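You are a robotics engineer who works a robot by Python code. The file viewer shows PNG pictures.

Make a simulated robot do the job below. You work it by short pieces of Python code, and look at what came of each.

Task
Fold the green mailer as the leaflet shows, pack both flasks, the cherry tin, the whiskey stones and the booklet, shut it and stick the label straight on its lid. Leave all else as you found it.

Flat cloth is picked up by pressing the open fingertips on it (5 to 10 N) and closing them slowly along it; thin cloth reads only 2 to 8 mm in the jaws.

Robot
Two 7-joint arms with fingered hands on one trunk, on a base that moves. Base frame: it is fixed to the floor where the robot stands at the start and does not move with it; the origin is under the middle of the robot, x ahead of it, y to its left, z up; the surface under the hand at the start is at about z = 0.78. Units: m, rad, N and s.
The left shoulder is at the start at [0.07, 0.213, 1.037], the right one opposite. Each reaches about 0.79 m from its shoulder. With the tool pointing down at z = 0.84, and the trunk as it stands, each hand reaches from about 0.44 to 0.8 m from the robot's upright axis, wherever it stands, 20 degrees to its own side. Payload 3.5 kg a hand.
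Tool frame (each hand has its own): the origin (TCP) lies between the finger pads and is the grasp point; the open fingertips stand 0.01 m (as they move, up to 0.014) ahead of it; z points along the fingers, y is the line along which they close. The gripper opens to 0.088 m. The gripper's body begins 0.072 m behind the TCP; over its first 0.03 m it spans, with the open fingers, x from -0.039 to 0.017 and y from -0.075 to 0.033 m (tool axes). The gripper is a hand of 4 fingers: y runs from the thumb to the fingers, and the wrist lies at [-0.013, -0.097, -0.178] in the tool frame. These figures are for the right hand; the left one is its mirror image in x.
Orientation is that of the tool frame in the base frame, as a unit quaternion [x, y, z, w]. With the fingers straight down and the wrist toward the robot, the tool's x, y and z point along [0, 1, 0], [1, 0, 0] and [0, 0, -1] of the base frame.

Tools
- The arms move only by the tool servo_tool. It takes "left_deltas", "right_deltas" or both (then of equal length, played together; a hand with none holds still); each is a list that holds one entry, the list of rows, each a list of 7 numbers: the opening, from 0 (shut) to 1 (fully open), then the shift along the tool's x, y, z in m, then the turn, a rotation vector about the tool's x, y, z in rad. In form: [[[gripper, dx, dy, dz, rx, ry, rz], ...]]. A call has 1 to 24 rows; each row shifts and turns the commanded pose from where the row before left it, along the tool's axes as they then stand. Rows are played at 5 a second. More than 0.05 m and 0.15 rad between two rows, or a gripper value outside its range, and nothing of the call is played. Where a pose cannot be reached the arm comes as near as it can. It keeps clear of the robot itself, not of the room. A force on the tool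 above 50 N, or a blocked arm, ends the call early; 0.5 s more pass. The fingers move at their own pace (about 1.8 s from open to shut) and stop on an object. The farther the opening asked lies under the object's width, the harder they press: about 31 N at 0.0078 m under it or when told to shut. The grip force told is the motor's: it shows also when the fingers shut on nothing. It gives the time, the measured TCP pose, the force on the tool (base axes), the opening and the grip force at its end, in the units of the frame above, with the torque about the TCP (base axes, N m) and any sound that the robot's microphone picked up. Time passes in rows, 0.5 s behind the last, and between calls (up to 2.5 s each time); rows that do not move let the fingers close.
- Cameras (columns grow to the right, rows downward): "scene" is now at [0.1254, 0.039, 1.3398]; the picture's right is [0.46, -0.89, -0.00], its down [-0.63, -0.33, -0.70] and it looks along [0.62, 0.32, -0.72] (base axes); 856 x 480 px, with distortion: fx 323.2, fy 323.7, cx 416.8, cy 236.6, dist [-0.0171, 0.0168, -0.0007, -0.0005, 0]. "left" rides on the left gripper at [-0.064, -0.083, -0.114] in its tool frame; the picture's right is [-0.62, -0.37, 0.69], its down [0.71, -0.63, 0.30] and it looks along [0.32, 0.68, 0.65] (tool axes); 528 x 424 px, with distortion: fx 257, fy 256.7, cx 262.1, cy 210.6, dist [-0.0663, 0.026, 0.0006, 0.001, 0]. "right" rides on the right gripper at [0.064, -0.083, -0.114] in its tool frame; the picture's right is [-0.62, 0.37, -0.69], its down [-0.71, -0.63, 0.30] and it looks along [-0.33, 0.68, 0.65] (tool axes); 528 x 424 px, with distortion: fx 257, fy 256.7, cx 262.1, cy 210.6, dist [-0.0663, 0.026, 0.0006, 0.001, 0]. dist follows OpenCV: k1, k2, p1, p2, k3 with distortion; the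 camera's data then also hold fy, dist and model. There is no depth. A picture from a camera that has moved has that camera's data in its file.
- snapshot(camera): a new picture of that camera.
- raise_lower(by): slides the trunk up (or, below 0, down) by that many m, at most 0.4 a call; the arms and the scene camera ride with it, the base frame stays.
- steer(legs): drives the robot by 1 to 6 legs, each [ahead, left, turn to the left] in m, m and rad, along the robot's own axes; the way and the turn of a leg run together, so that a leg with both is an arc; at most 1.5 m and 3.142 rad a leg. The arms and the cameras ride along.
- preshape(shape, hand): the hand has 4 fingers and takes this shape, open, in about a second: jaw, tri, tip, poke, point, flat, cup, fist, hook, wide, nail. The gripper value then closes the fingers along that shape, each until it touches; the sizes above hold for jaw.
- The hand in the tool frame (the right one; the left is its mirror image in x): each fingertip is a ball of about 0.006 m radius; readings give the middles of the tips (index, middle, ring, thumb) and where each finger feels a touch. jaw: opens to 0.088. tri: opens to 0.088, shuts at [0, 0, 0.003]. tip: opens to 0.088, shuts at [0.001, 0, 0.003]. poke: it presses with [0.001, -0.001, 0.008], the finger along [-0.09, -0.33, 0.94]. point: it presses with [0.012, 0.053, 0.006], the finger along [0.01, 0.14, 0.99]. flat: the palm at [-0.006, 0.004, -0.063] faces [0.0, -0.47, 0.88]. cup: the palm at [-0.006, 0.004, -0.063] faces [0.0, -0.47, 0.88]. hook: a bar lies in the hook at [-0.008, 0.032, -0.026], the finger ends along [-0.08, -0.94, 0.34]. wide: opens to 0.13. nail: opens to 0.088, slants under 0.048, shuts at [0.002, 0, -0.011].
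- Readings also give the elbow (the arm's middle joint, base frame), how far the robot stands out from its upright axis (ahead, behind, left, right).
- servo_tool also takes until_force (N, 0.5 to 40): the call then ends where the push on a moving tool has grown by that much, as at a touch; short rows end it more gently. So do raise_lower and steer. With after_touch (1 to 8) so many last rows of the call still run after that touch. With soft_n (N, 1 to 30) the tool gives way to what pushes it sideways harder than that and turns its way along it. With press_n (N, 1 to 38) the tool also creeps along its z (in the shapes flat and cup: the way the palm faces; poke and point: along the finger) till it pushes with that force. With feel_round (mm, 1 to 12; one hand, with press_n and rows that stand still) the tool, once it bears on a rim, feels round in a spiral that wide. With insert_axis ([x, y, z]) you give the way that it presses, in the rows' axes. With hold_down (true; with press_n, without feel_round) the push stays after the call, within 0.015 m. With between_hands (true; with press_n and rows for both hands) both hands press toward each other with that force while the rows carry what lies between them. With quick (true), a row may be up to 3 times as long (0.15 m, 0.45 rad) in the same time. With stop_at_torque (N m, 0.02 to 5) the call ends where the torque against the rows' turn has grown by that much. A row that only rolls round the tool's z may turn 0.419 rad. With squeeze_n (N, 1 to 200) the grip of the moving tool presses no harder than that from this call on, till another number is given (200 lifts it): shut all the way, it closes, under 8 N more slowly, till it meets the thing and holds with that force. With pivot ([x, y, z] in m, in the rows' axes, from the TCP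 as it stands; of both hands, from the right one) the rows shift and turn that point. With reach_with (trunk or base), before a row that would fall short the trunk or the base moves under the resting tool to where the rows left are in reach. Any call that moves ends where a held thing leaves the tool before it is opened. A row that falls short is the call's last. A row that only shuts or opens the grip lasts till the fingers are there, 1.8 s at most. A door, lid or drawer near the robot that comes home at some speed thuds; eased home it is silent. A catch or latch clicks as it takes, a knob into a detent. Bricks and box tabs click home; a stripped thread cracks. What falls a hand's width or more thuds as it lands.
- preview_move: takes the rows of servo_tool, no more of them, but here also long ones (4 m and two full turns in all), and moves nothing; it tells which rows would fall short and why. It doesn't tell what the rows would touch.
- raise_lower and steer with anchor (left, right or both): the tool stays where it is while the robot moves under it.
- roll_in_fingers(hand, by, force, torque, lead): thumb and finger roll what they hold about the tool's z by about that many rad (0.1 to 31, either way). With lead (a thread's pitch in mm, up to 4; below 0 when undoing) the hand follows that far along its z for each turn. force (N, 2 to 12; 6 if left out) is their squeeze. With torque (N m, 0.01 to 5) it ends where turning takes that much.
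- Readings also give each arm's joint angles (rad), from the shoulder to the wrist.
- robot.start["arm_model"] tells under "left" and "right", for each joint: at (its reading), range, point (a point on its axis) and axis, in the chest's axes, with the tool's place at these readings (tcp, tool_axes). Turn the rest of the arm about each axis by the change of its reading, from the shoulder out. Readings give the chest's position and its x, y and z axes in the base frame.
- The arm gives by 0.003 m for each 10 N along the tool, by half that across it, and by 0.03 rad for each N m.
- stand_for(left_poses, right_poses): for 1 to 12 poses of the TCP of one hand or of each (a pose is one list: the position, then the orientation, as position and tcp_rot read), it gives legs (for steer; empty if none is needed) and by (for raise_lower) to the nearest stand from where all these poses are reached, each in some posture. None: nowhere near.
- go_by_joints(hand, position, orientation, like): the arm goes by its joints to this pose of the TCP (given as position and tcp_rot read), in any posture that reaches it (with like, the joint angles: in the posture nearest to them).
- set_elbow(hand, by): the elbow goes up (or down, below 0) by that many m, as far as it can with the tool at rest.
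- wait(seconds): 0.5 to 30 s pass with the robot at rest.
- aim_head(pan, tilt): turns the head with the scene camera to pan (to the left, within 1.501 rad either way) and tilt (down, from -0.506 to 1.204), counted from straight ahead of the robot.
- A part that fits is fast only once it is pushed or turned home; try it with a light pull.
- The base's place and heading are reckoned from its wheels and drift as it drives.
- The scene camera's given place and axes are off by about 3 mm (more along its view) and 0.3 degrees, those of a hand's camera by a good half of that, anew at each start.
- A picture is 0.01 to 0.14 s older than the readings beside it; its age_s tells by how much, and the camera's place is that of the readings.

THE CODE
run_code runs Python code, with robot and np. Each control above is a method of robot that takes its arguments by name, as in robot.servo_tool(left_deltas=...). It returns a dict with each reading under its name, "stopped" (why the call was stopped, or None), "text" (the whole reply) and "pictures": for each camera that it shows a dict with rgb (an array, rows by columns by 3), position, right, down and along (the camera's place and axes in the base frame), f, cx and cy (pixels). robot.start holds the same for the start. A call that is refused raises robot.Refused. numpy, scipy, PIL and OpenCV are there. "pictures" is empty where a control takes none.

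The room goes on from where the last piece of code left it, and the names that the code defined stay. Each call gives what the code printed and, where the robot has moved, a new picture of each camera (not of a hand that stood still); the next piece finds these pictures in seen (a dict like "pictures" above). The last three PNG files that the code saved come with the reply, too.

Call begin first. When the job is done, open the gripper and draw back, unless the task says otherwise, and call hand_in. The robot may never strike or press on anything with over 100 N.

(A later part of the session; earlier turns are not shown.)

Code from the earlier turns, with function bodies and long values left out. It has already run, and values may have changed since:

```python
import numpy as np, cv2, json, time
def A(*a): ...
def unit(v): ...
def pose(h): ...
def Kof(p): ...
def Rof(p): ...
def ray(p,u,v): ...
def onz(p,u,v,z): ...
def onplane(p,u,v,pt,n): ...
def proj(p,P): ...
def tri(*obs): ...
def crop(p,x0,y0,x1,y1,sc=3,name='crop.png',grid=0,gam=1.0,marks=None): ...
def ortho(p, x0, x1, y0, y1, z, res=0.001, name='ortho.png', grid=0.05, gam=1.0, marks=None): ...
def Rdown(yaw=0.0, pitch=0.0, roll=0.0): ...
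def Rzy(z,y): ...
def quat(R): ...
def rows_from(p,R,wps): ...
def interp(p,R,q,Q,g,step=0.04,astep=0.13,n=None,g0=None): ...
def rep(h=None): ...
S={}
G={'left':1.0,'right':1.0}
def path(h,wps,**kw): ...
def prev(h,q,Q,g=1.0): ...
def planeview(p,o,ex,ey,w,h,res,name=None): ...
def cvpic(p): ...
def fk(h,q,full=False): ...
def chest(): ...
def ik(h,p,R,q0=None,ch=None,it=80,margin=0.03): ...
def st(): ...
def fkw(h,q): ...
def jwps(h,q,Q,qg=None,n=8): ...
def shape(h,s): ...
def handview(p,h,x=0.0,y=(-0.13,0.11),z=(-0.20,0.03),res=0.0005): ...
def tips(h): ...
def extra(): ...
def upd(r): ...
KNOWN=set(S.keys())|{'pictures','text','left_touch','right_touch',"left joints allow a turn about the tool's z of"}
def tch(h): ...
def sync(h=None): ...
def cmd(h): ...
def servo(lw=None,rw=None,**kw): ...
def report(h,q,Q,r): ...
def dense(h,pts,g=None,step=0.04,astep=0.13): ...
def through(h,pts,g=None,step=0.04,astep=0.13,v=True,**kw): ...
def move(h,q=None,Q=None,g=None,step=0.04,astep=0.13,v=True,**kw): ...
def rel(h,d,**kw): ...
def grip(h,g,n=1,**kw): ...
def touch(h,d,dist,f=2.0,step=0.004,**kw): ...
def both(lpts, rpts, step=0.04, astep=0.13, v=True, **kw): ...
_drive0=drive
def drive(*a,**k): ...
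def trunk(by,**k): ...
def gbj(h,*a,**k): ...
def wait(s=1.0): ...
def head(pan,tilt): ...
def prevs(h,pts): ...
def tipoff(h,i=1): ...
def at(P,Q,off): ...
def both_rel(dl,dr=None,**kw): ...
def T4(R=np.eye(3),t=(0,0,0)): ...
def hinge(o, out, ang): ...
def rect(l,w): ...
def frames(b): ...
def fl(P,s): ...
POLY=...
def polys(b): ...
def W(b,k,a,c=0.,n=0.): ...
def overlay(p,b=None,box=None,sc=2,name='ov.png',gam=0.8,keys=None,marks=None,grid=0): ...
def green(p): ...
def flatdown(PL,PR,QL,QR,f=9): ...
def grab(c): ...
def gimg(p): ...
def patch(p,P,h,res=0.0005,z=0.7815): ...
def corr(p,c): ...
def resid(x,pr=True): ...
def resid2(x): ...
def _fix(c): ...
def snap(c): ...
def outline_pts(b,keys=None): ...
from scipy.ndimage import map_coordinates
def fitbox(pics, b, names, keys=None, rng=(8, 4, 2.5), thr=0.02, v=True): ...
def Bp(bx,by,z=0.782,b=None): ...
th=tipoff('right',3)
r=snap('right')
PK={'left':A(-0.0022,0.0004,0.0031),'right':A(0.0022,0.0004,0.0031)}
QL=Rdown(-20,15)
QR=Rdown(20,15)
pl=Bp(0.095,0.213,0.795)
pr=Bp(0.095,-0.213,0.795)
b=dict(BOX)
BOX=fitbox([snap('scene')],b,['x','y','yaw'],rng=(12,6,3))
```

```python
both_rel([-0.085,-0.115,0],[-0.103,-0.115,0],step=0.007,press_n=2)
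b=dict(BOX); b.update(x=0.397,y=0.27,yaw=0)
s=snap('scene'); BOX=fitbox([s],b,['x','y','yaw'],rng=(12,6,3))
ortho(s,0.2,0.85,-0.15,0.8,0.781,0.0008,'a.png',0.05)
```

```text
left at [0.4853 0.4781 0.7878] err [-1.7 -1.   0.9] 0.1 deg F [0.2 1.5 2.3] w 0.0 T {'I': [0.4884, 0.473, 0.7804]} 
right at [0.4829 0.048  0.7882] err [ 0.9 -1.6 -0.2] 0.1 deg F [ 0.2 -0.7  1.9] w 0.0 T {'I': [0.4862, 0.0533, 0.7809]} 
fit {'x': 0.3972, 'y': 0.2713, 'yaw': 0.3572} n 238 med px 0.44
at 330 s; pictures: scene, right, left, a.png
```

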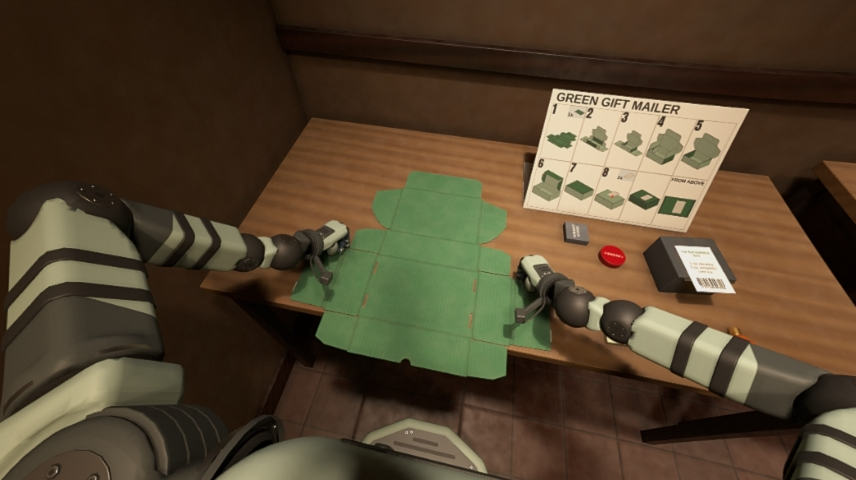

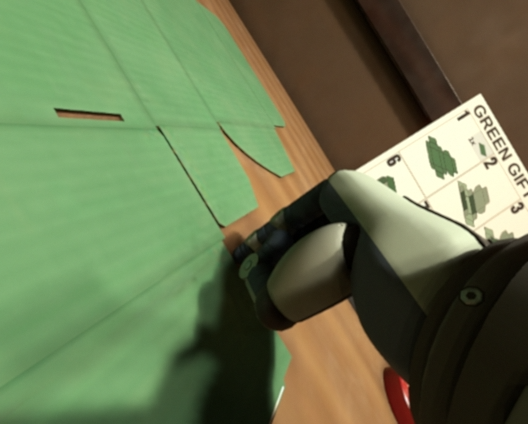

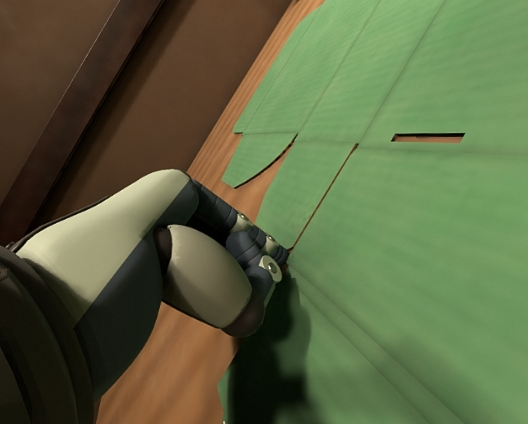

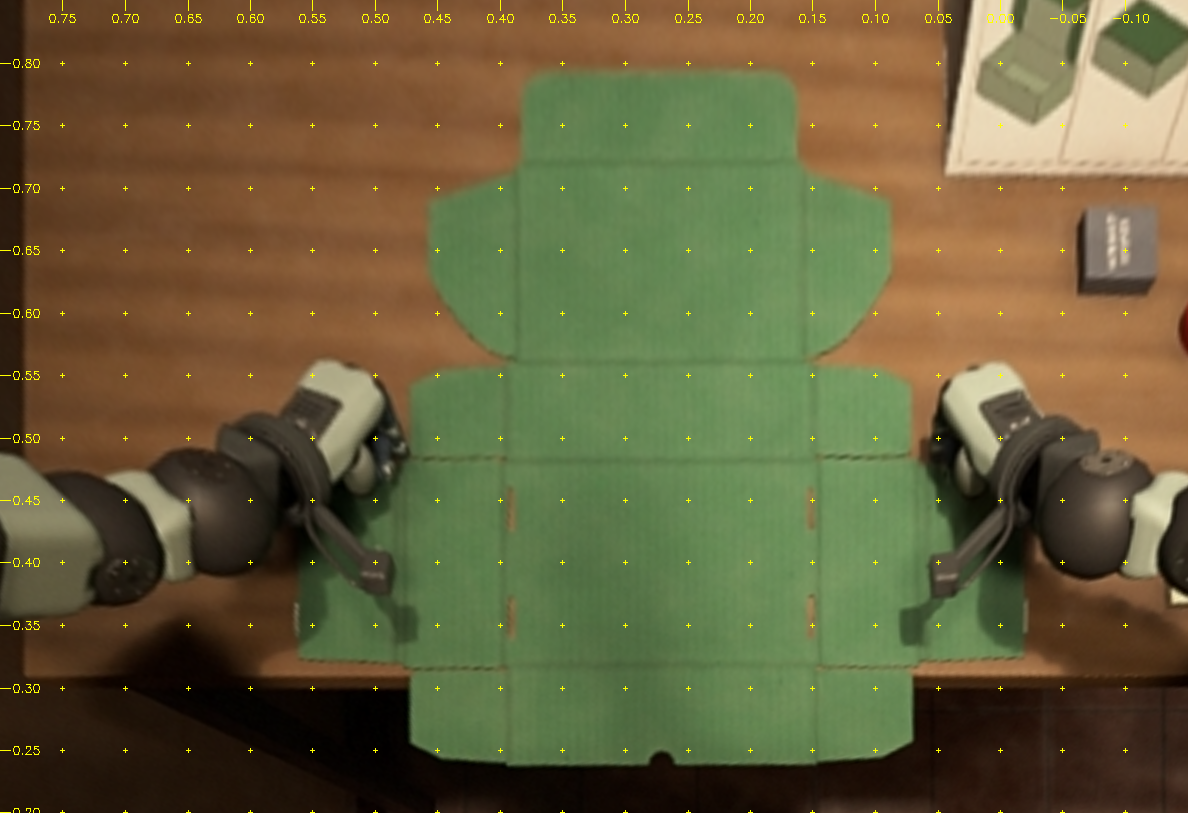

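```python
both_rel([0,0,0.09],step=0.02); sync()
shape('left','jaw'); shape('right','nail')
drive(-0.2,0.25,0.0)
head(0.0,0.85)
s=snap('scene'); BOX=fitbox([s,snap('left'),snap('right')],BOX,['x','y','yaw'],rng=(12,6,3))
QL=Rdown(-60,0); QR=Rdown(0,25)
print(ik('left',Bp(0.035,0.065,0.79),QL)[:3], ik('right',at(Bp(-0.165,-0.06,0.765),QR,th),QR))
```

```text
left at [0.4857 0.4806 0.874 ] err [ 0.4  2.5 -3.8] 0.1 deg F [ 0.4 -0.5 -0.5] w 0.0  
right at [0.4812 0.0484 0.8783] err [-1.7  0.4  0.1] 0.2 deg F [ 0.3 -0.4 -0.4] w 0.0  
left p [0.3371 0.5282 0.8739] q [0.8123 0.5684 0.0764 0.1063] F [-0.5247 -0.4946  0.5   ] M [ 0.027  -0.0165 -0.02  ] w 0.0874 gf 0.0 jaw
right p [0.3327 0.0956 0.8757] q [0.5678 0.8122 0.1101 0.076 ] F [ 1.0493 -0.3449 -0.2   ] M [-0.0097  0.0022  0.    ] w 0.0795 gf 0.1 nail
base [-0.1985  0.2486 -0.0039] chest [-0.1946  0.2462  1.1653] out [0.597, 0.265, 0.534, 0.507] elb [0.0288 0.7014 1.2273] [ 0.0567 -0.1973  1.1192]
qL [2.105, 1.004, 0.346, 1.915, -0.091, 0.293, -1.295] qR [1.333, 0.977, 1.471, 2.016, 0.433, 0.672, -1.351]
fit {'x': 0.4028, 'y': 0.2716, 'yaw': 0.229} n 541 med px 0.63
(array([ 1.5464,  0.1763,  0.5678,  0.8114, -0.0639, -0.5315, -1.2575]), 7.231729025499667e-06, 3.315271790078822e-05) (array([ 1.2774,  0.2397,  0.7058,  1.8184, -0.7453,  1.4938, -1.4823]), 3.496717370656553e-06, 3.330194538883861e-05, array([[-0.1277,  0.0997,  1.1654],
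       [-0.1278,  0.0322,  1.1653],
       [-0.0455,  0.0111,  1.1403],
       [ 0.1445, -0.0199,  1.0599],
       [ 0.1041,  0.1264,  0.8959],
       [ 0.106 ,  0.1982,  0.8876],
       [ 0.1545,  0.1982,  0.8618]]))
at 338 s; pictures: scene, right, left
```

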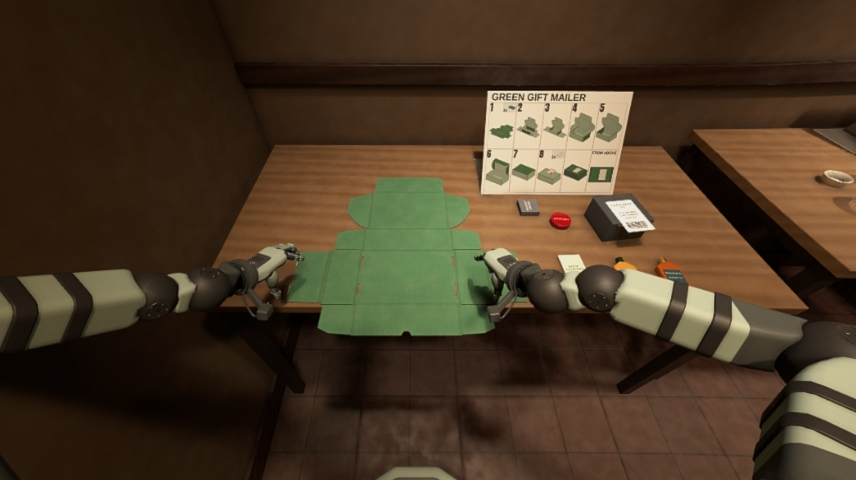

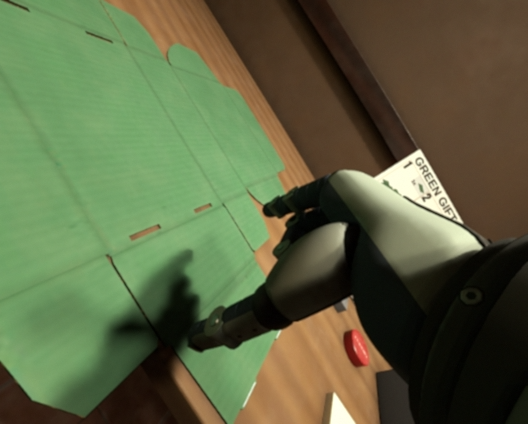

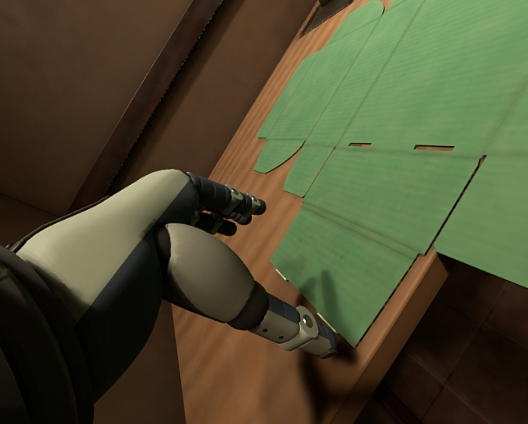

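```python
drive(-0.2,0.215,0.0)
move('left',Bp(0.03,0.065,0.85),QL,g=0.4)
move('right',at(Bp(-0.19,-0.06,0.84),QR,th),QR,g=0.5)
BOX=fitbox([snap('scene'),snap('left'),snap('right')],BOX,['x','y','yaw'],rng=(8,4,2.5))
move('left',Bp(0.03,0.065,0.80),QL,step=0.02)
touch('left',[0,0,-1],0.02,2.0,step=0.002)
rel('left',[0,0,-0.005]); print(S['stands out'])
th=tipoff('right',3); print(S['right_fingertips'])
move('right',at(Bp(-0.18,-0.06,0.771),QR,th),QR,step=0.015,until_force=3)
move('right',at(Bp(-0.150,-0.06,0.771),QR,th),QR,step=0.005,until_force=3)
print(tips('right'))
```

```text
left p [0.3346 0.4847 0.8785] q [0.8136 0.5667 0.0799 0.1027] F [ 0.4197 -0.4048  0.    ] M [ 0.051  -0.0015  0.02  ] w 0.0874 gf 0.0 jaw
right p [0.3305 0.0524 0.8756] q [0.5684 0.8117 0.1135 0.0723] F [-0.1575 -0.6821  0.5   ] M [ 0.0779 -0.018   0.02  ] w 0.0793 gf 0.0 nail
base [-0.2009  0.2124  0.0011] chest [-0.1967  0.2018  1.1662] out [0.597, 0.265, 0.523, 0.517] elb [0.0301 0.6652 1.2287] [ 0.0516 -0.2304  1.1182]
qL [2.107, 1.004, 0.347, 1.916, -0.089, 0.295, -1.295] qR [1.333, 0.979, 1.47, 2.016, 0.431, 0.672, -1.351]
left at [0.4335 0.3441 0.8469] err [ 1.   7.4 -3.1] 0.5 deg F [ 0.1  0.1 -0.3] w 0.0342  
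right at [0.2432 0.2188 0.8419] err [-0.7  8.  -0.5] 0.9 deg F [-0.6 -0.2  0.3] w 0.0445  
fit {'x': 0.4021, 'y': 0.2713, 'yaw': 0.1423} n 482 med px 0.51
left at [0.4324 0.343  0.7973] err [ 0.5  6.6 -2.7] 0.6 deg F [-0.6 -0.2  0.1] w 0.0338  
   >> stopped in row 5 (left hand) : the force on the tool changed by as much as was asked; the commanded pose now lies on the row's line, as far along as the tool got
left at [0.4335 0.3436 0.7944] err [ 1.6  7.2 14.4] 0.6 deg F [ 0.9 -0.4  0.1] w 0.0342 T {'T': [0.4161, 0.3668, 0.7846]} STOP: stopped in row 5 (left hand): the force on the tool changed by as much
left at [0.4338 0.3427 0.7928] err [ 0.3 -0.9  3.4] 0.2 deg F [-0.6  0.9  8.6] w 0.0354 T {'M': [0.4499, 0.3273, 0.7832], 'T': [0.4159, 0.3662, 0.7831]} 
[0.687, 0.265, 0.345, 0.345]
[[-0.0009, 0.0278, -0.0109], [-0.0083, -0.0034, -0.0385], [-0.0206, -0.0046, -0.0458], [0.0005, -0.0291, -0.0112]]
right at [0.2528 0.2154 0.7714] err [-0.5  5.  -1.7] 0.8 deg F [-0.6  0.5  0.5] w 0.0446  
right at [0.2845 0.2161 0.7717] err [ 1.2  5.6 -1.4] 0.8 deg F [-1.2  0.1  0.2] w 0.0446  
[[0.3051 0.2155 0.7934]
 [0.2651 0.2082 0.8052]
 [0.2609 0.196  0.8115]
 [0.2534 0.2165 0.7695]]
at 352 s; pictures: scene, right, left
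```

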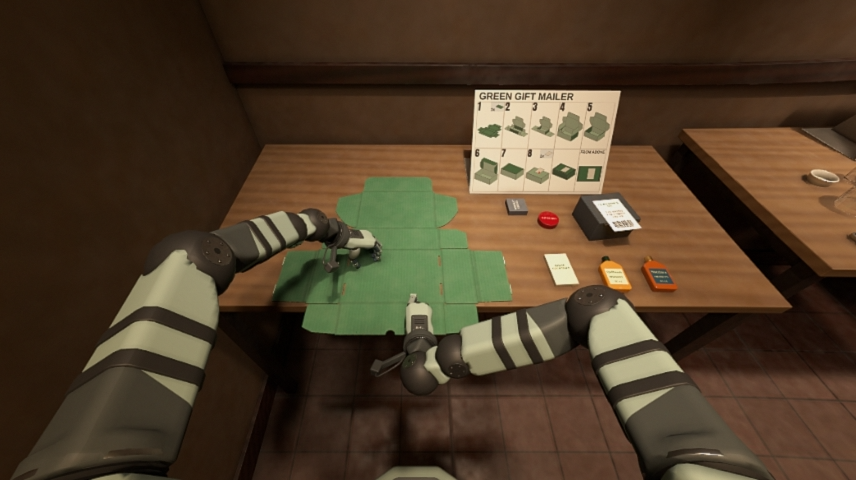

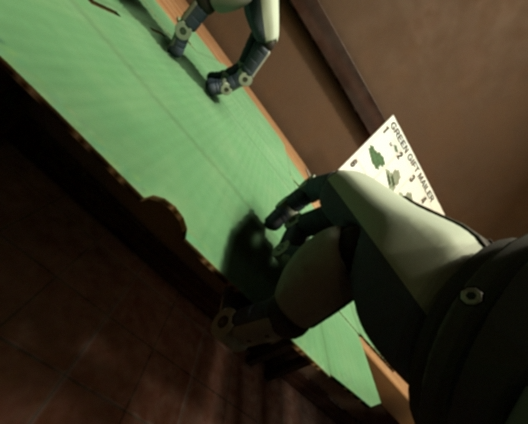

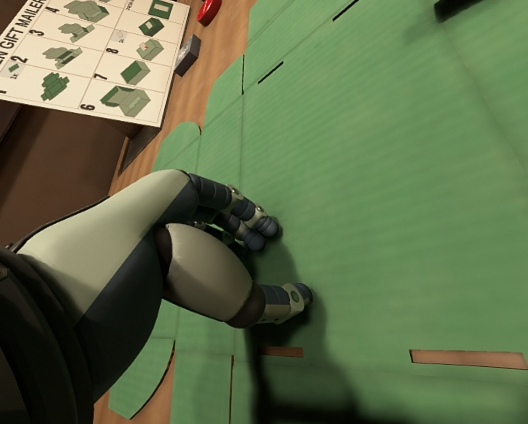

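```python
def drive(*a,**k):
    r=_drive0(*a,**k); wait(1.5); sync(); return r
def trunk(by,**k):
    r=upd(robot.raise_lower(by=by,**k)); wait(1.0); sync(); return r
sync('right')
def fw(theta,by=-0.055,r=0.066,pit=None):
    b=dict(BOX); b['F']=theta
    P=W(b,'F',r,-by,-0.0075)
    pit=np.interp(theta,[0,60,120,150],[25,15,0,-15]) if pit is None else pit
    Q=Rdown(BOX['yaw'],pit); return at(P,Q,th),Q
for t0,t1 in((0,30),(30,60),(60,90)):
    through('right',[fw(t) for t in np.linspace(t0,t1,5)],step=0.01)
    wait(2.0); print(t1,'mean F',S['right_contact_force'],'M',S['right_moment'],'L',S['left_contact_force'])
l=snap('left'); s=snap('scene'); b=dict(BOX); b['F']=90
b=fitbox([s,l],b,['x','y','yaw','F','FL','FR'])
overlay(s,b,(260,160,540,360),4,'a.png')
```

```text
right at [0.286  0.2156 0.8063] err [-3.5  0.1 -0.6] 0.3 deg F [-1.9 -1.2 -4.7] w 0.0438 T {'T': [0.2559, 0.2154, 0.8102]} 
30 mean F [-1.5442 -1.7987 -2.7   ] M [ 0.009  -0.0944  0.05  ] L [ 0.0824 -0.5322 12.6   ]
right at [0.3088 0.2146 0.8312] err [-1.9 -1.   0.1] 0.4 deg F [-5.7 -2.3 -2.7] w 0.0443 T {'T': [0.2803, 0.2142, 0.838]} 
60 mean F [-2.8709 -2.2108 -3.    ] M [ 0.021  -0.0869  0.11  ] L [ 3.9351  1.0415 10.2   ]
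right at [0.3404 0.2166 0.8388] err [-1.6  0.9 -0.9] 0.2 deg F [-2.3 -2.  -2.2] w 0.0443 T {'T': [0.3143, 0.218, 0.8491]} 
90 mean F [-1.8215 -1.2216 -1.4   ] M [ 0.0157 -0.0652  0.01  ] L [-0.3073 -0.4422  5.4   ]
fit {'x': 0.4203, 'y': 0.2686, 'yaw': 6.7034, 'F': 90.122, 'FL': -0.6591, 'FR': 0.0} n 274 med px 0.41
at 363 s; pictures: scene, right, a.png
```

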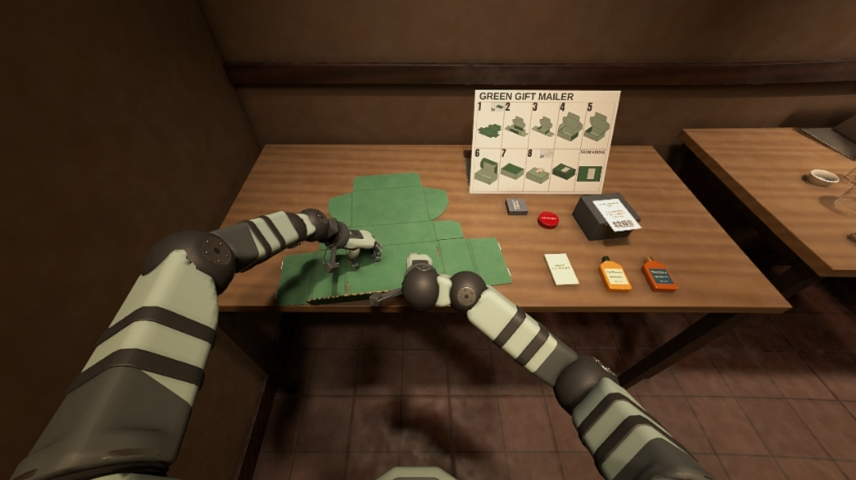

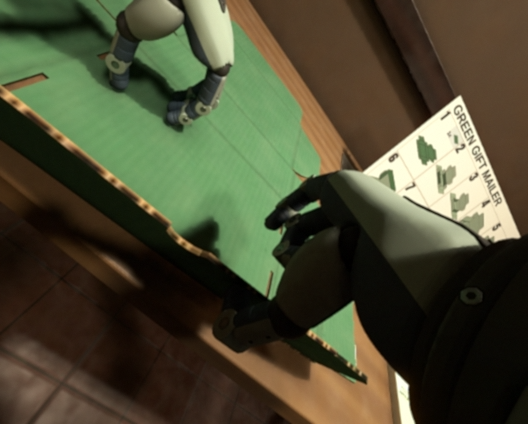

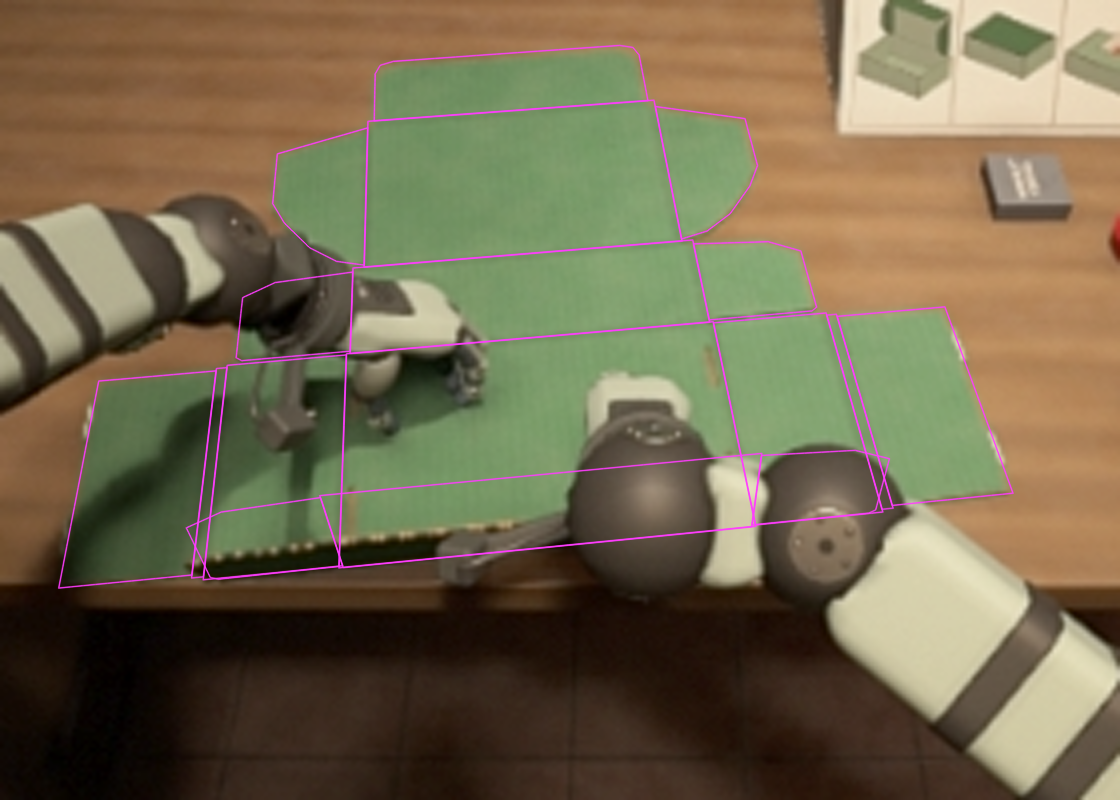

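```python
BOX.update({k:b[k] for k in('x','y','yaw')})
def ang_from(p,u,v,b,k,r,c=None,lo=-20,hi=200):
    # angle of panel k whose line at radius r passes through pixel (u,v)
    best=[]
    for t in np.arange(lo,hi,0.5):
        bb=dict(b); bb[k]=t; M=frames(bb)[k]; cs=np.linspace(-0.21,0.21,141) if c is None else np.array([c])
        P=(M@np.stack([np.full(len(cs),r),cs,0*cs,1+0*cs])).T[:,:3]; best.append((np.hypot(*(proj(p,P)-(u,v)).T).min(),t))
    return min(best)
print('loaded',ang_from(s,370,298.5,BOX,'F',0.078))
rel('right',[-0.035,0,-0.015],step=0.008); 
s=snap('scene'); r=snap('right')
crop(s,280,260,480,340,6,'a.png',grid=20)
print(tips('right')[3])
```

```text
loaded (np.float64(0.6668761211627939), np.float64(59.5))
right at [0.3065 0.2172 0.8259] err [-0.5  1.5  1.2] 0.3 deg F [ 0.   0.9 -0.5] w 0.0439  
[0.2769 0.2181 0.8332]
at 364 s; pictures: scene, right, a.png
```

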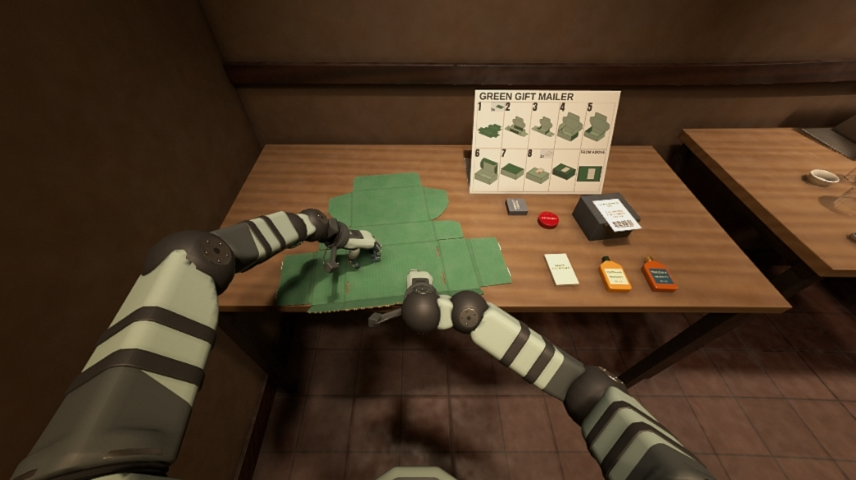

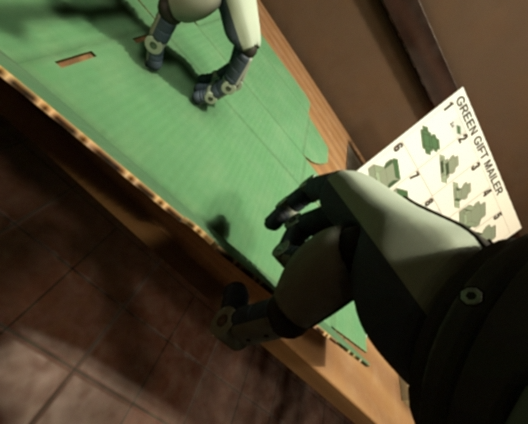

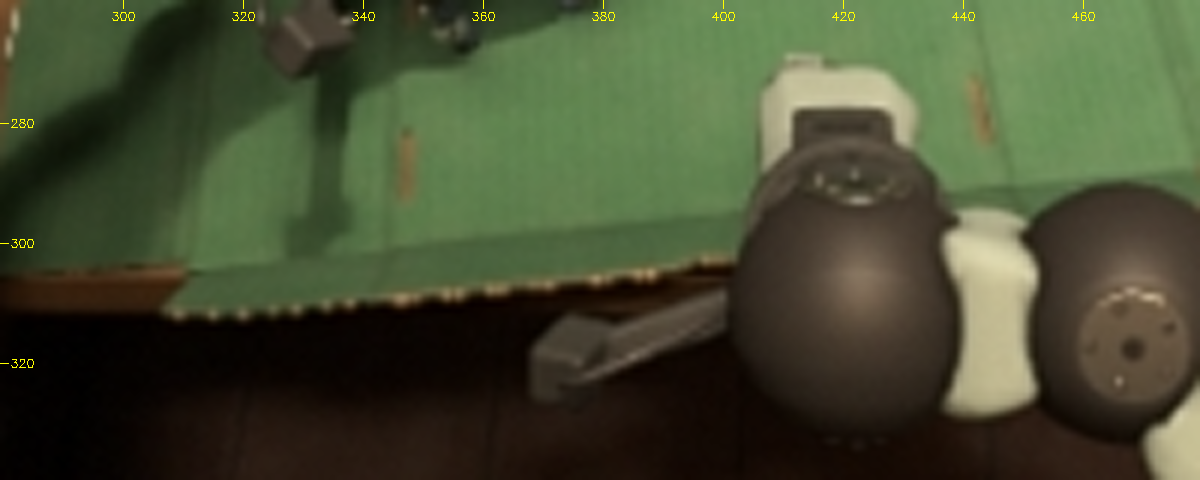

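```python
print('rest',ang_from(s,360,307.3,BOX,'F',0.078))
wait(10); s=snap('scene'); crop(s,280,260,480,340,6,'a.png',grid=20)
```

```text
rest (np.float64(0.21472495197696703), np.float64(47.5))
at 374 s; pictures: scene, a.png
```

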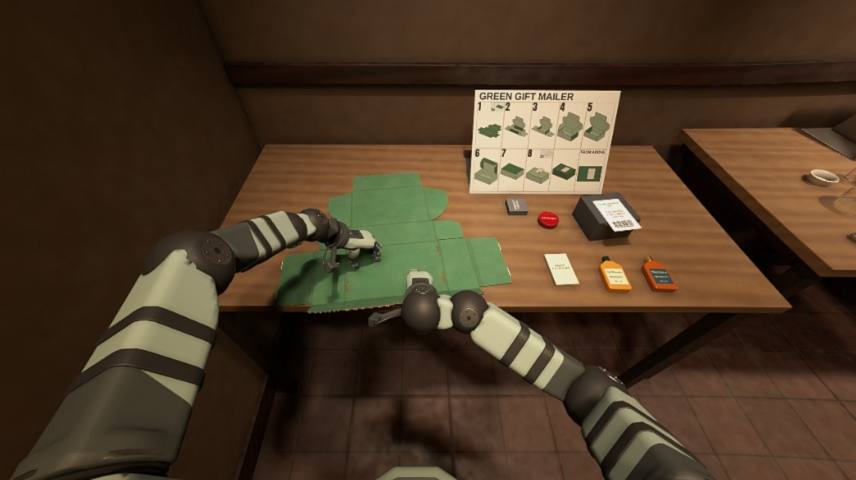

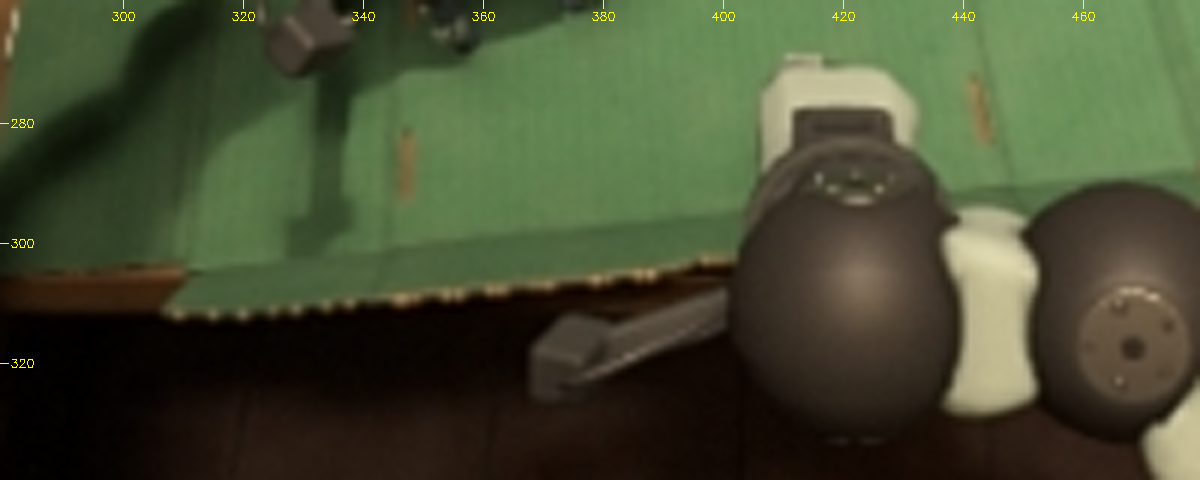

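```python
BOX['F']=47.5
def hold(h,P,Q,f=22,g=1.0,z0=0.83):
    P=np.asarray(P,float)
    move(h,[P[0],P[1],z0],Q,g=g,v=False)
    move(h,[P[0],P[1],0.80],Q,step=0.02,v=False)
    touch(h,[0,0,-1],0.02,2.0,step=0.003,v=False)
    r=grip(h,G[h],n=8,press_n=f,hold_down=True); report(h,*cmd(h),r)
rel('left',[0,0,0.04],step=0.02); sync('left')
QL=Rdown(-65,1)
hold('left',Bp(0.035,0.035),QL,22)
BOX=fitbox([snap('scene'),snap('left')],BOX,['x','y','yaw'])
through('right',[fw(35,-0.06),fw(45,-0.06)],step=0.01)
through('right',[fw(t,-0.06) for t in np.linspace(50,105,12)],step=0.01)
s=snap('scene'); r=snap('right'); b=dict(BOX); b['F']=103
b=fitbox([s],b,['x','y','yaw'],keys=['T','L','LL','LR','IL','IR','BR'])
overlay(s,b,(260,160,540,340),4,'a.png',grid=20); rep()
```

```text
left at [0.433  0.3421 0.8288] err [-0.5 -1.5 -0.6] 0.2 deg F [-0.7 -0.   0.8] w 0.0359  
   >> stopped in row 5 (left hand) : the force on the tool changed by as much as was asked; the commanded pose now lies on the row's line, as far along as the tool got
   >> left_still pressing with : 22
left at [0.4546 0.3086 0.79  ] err [0. 0. 0.] 0.0 deg F [-6.7  4.7 22.3] w 0.0868 T {'M': [0.4834, 0.2636, 0.7825], 'T': [0.4325, 0.3544, 0.7832]} 
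fit {'x': 0.4182, 'y': 0.269, 'yaw': 6.8754} n 234 med px 0.36
   >> left_still pressing with : 22
right at [0.3216 0.1981 0.8221] err [-0.7  1.6  1.7] 0.4 deg F [-0.5 -0.5  0.2] w 0.0439  
   >> left_still pressing with : 22
right at [0.3804 0.2049 0.8369] err [-1.9  1.1 -0.5] 0.6 deg F [-2.8 -1.  -0.4] w 0.044 T {'T': [0.357, 0.201, 0.8433]} 
fit {'x': 0.4189, 'y': 0.2688, 'yaw': 7.2635} n 114 med px 0.37
left p [0.4565 0.3079 0.7903] q [0.9756 0.2188 0.0107 0.0123] F [-1.7013  1.5217 20.9   ] M [-0.057 -0.069  0.08 ] w 0.0789 gf 0.1 jaw
right p [0.3804 0.2049 0.8369] q [0.6619 0.7488 0.029  0.0194] F [-2.7958 -0.9966 -0.4   ] M [ 0.0195 -0.0045 -0.01  ] w 0.044 gf 0.1 nail
at 386 s; pictures: scene, right, left, a.png
```

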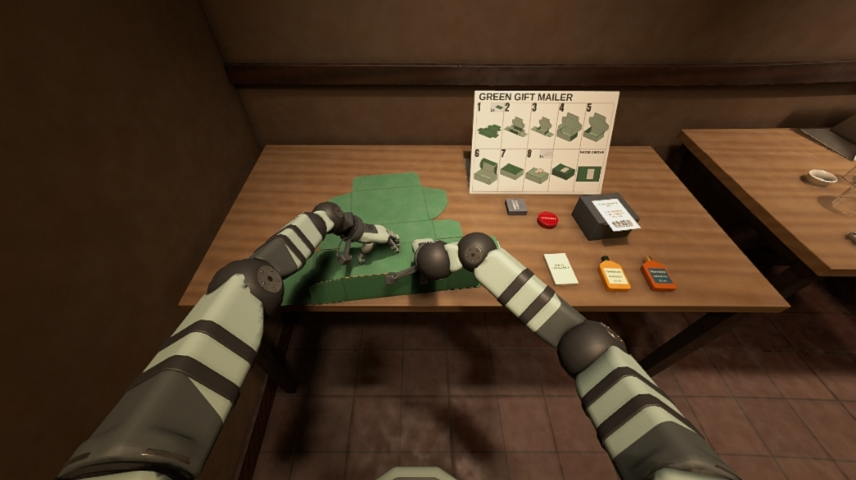

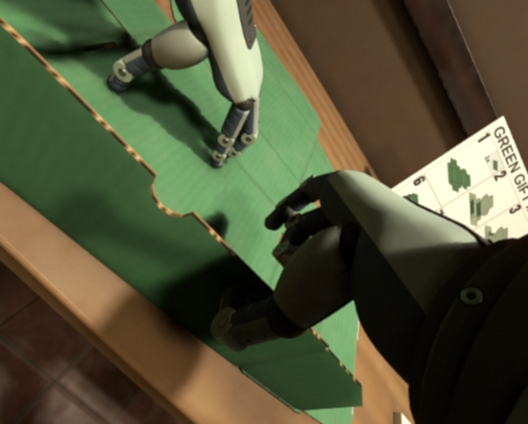

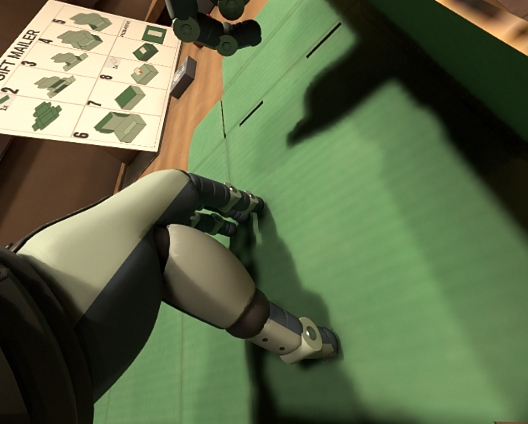

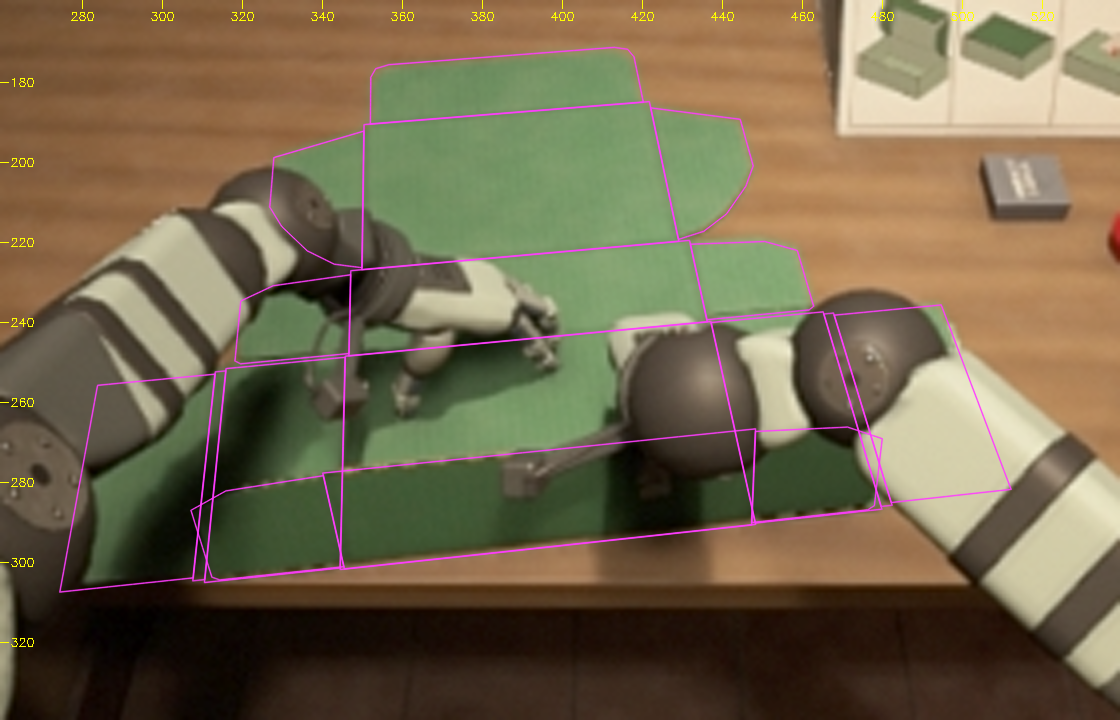

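```python
KNOWN|={'left_still pressing with','right_still pressing with'}
BOX.update({k:b[k] for k in('x','y','yaw')})
through('right',[fw(t,-0.06) for t in np.linspace(100,70,4)],step=0.01)
s=snap('scene'); r=snap('right'); b=dict(BOX); b['F']=85
overlay(s,b,(290,250,490,320),6,'a.png',grid=20,keys=['F','FL','FR'])
overlay(r,b,(0,0,400,424),2,'b.png',grid=40,keys=['F','FL','FR','base'])
```

```text
right at [0.3464 0.1974 0.8364] err [ 1.  -1.   0.6] 0.6 deg F [-0.3 -0.9 -1.1] w 0.0444
at 390 s; pictures: scene, right, a.png, b.png
```

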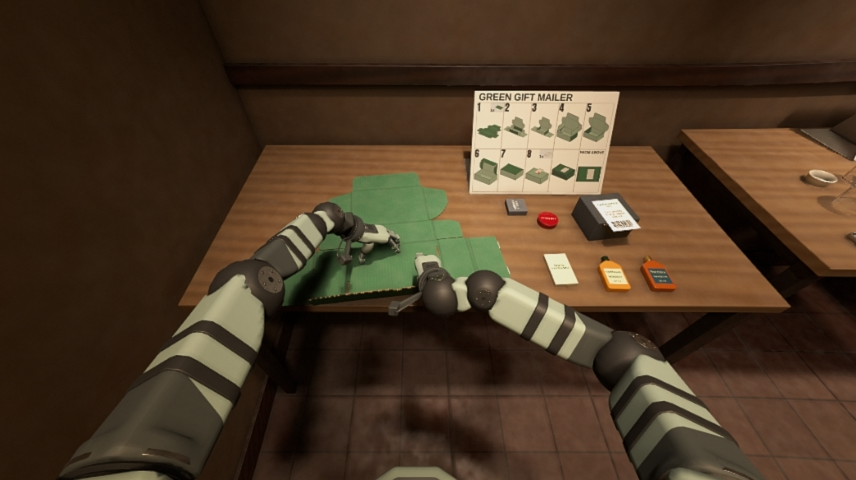

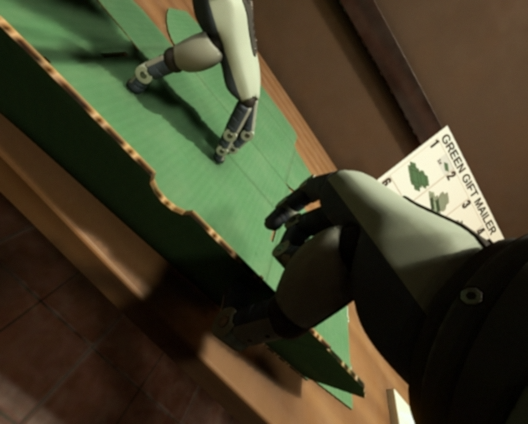

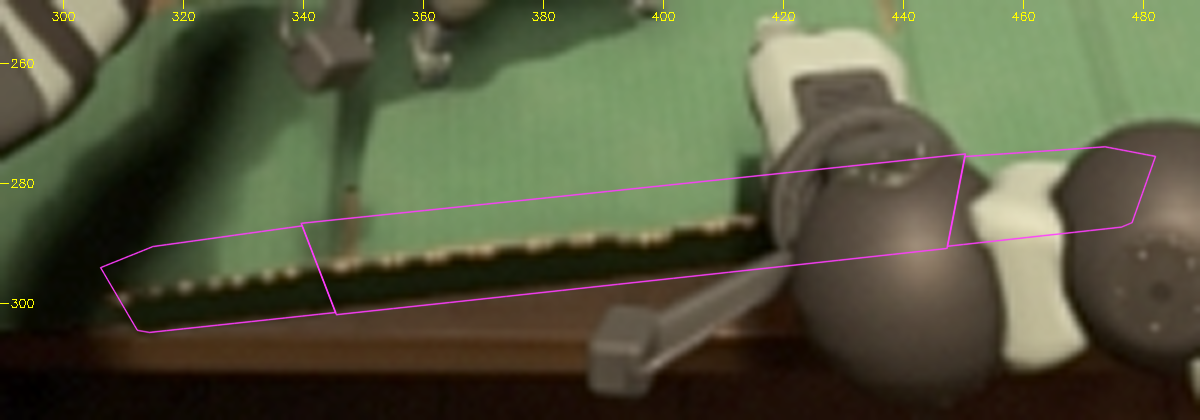

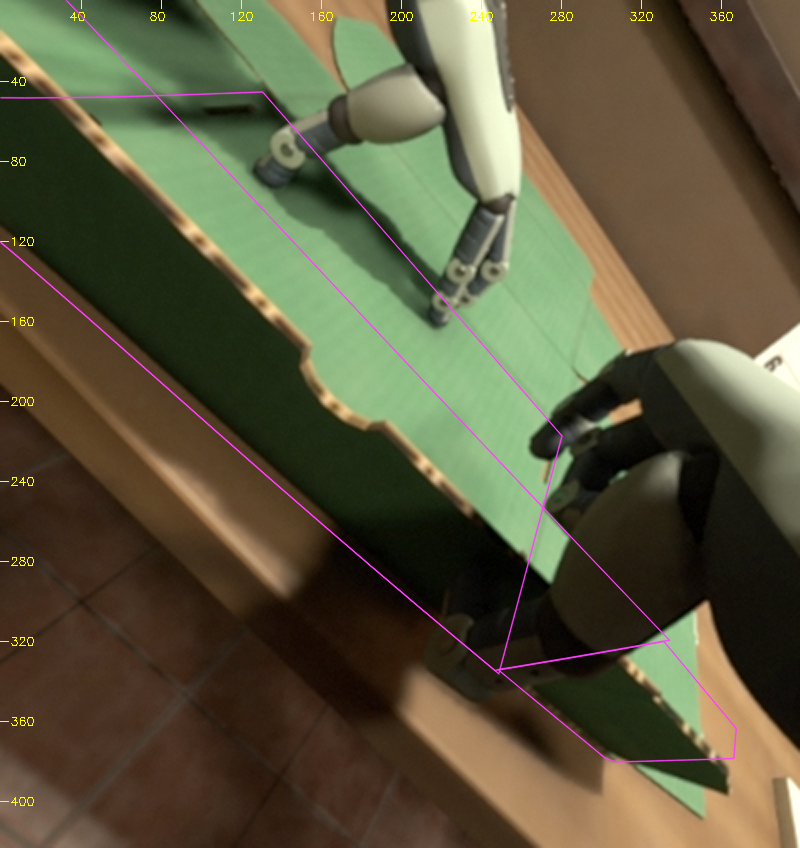

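```python
print(ang_from(r,97,116,BOX,'F',0.078))
through('right',[fw(t,-0.06) for t in np.linspace(65,50,3)],step=0.01)
s=snap('scene'); r=snap('right')
def edgeimg(p):
    im=p['rgb'].astype(np.float32); return cv2.GaussianBlur((im[...,0]-im[...,1])/(im.sum(2)+60)*im[...,0]/128,(0,0),0.8)
def scan(p,b,k,angs,r=None,cs=None):
    # find the angle at which the bright cut edge lies along the panel's free edge
    E=edgeimg(p); out=[]; r=POLY[k][1][0] if r is None else r; cs=np.linspace(-0.11,0.11,111) if cs is None else cs
    for t in angs:
        bb=dict(b); bb[k]=t; M=frames(bb)[k]; sc=0
        for dt,w in((0,1),(-4,-.5),(4,-.5)):
            bb[k]=t+dt; M=frames(bb)[k]; uv=proj(p,(M@np.stack([np.full(len(cs),r),cs,0*cs,1+0*cs])).T[:,:3])
            sc+=w*map_coordinates(E,[uv[:,1],uv[:,0]],order=1,cval=0).mean()
        out.append(sc)
    return float(angs[int(np.argmax(out))]),round(float(np.max(out)),3)
print(scan(r,BOX,'F',np.arange(40,110,0.5)),scan(s,BOX,'F',np.arange(40,110,0.5)))
```

```text
(np.float64(0.3473405874768196), np.float64(193.5))
right at [0.3269 0.1969 0.8249] err [-0.4  0.8  0.5] 0.5 deg F [0.3 0.  0.2] w 0.0444 T {'R': [0.3151, 0.174, 0.8504]} 
(63.5, 0.053) (62.5, 0.018)
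at 393 s; pictures: scene, right
```

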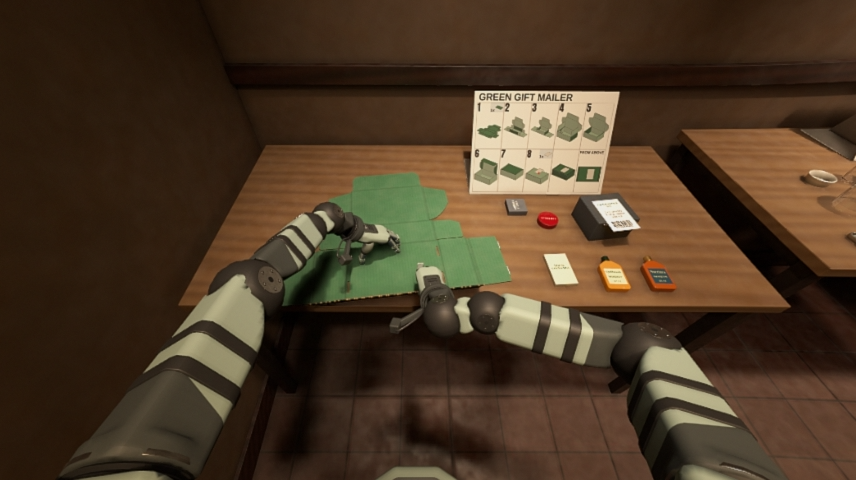

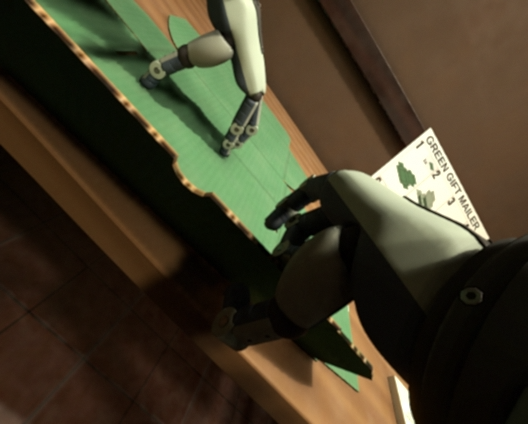

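```python
through('right',[fw(t,-0.06) for t in np.linspace(55,127,14)],step=0.01)
s=snap('scene'); r=snap('right')
print('loaded',scan(r,BOX,'F',np.arange(90,140,0.5)),scan(s,BOX,'F',np.arange(90,140,0.5)))
through('right',[fw(t,-0.06,pit=0) for t in np.linspace(120,84,5)],step=0.01)
rel('right',[0,0,0.035],step=0.012)
s=snap('scene'); r=snap('right')
BOX=fitbox([s],BOX,['x','y','yaw'],keys=['T','L','LL','LR','IL','IR','BR'])
print('rest',scan(r,BOX,'F',np.arange(60,120,0.5)),scan(s,BOX,'F',np.arange(60,120,0.5)))
```

```text
right at [0.4054 0.2076 0.8277] err [-0.4  1.5  2.4] 0.4 deg F [-4.8 -0.9  0.5] w 0.0443 T {'T': [0.3801, 0.2011, 0.8337]} 
loaded (133.5, 0.035) (130.0, 0.001)
right at [0.3582 0.1998 0.8345] err [-0.7 -0.3 -0.2] 0.1 deg F [ 0.  -0.3 -0.6] w 0.0446  
right at [0.3566 0.2008 0.8693] err [-2.3  0.7 -0.4] 0.2 deg F [-0.6 -0.5  0.6] w 0.0446  
fit {'x': 0.419, 'y': 0.267, 'yaw': 7.6631} n 106 med px 0.38
rest (88.0, 0.051) (87.0, 0.014)
at 403 s; pictures: scene, right
```

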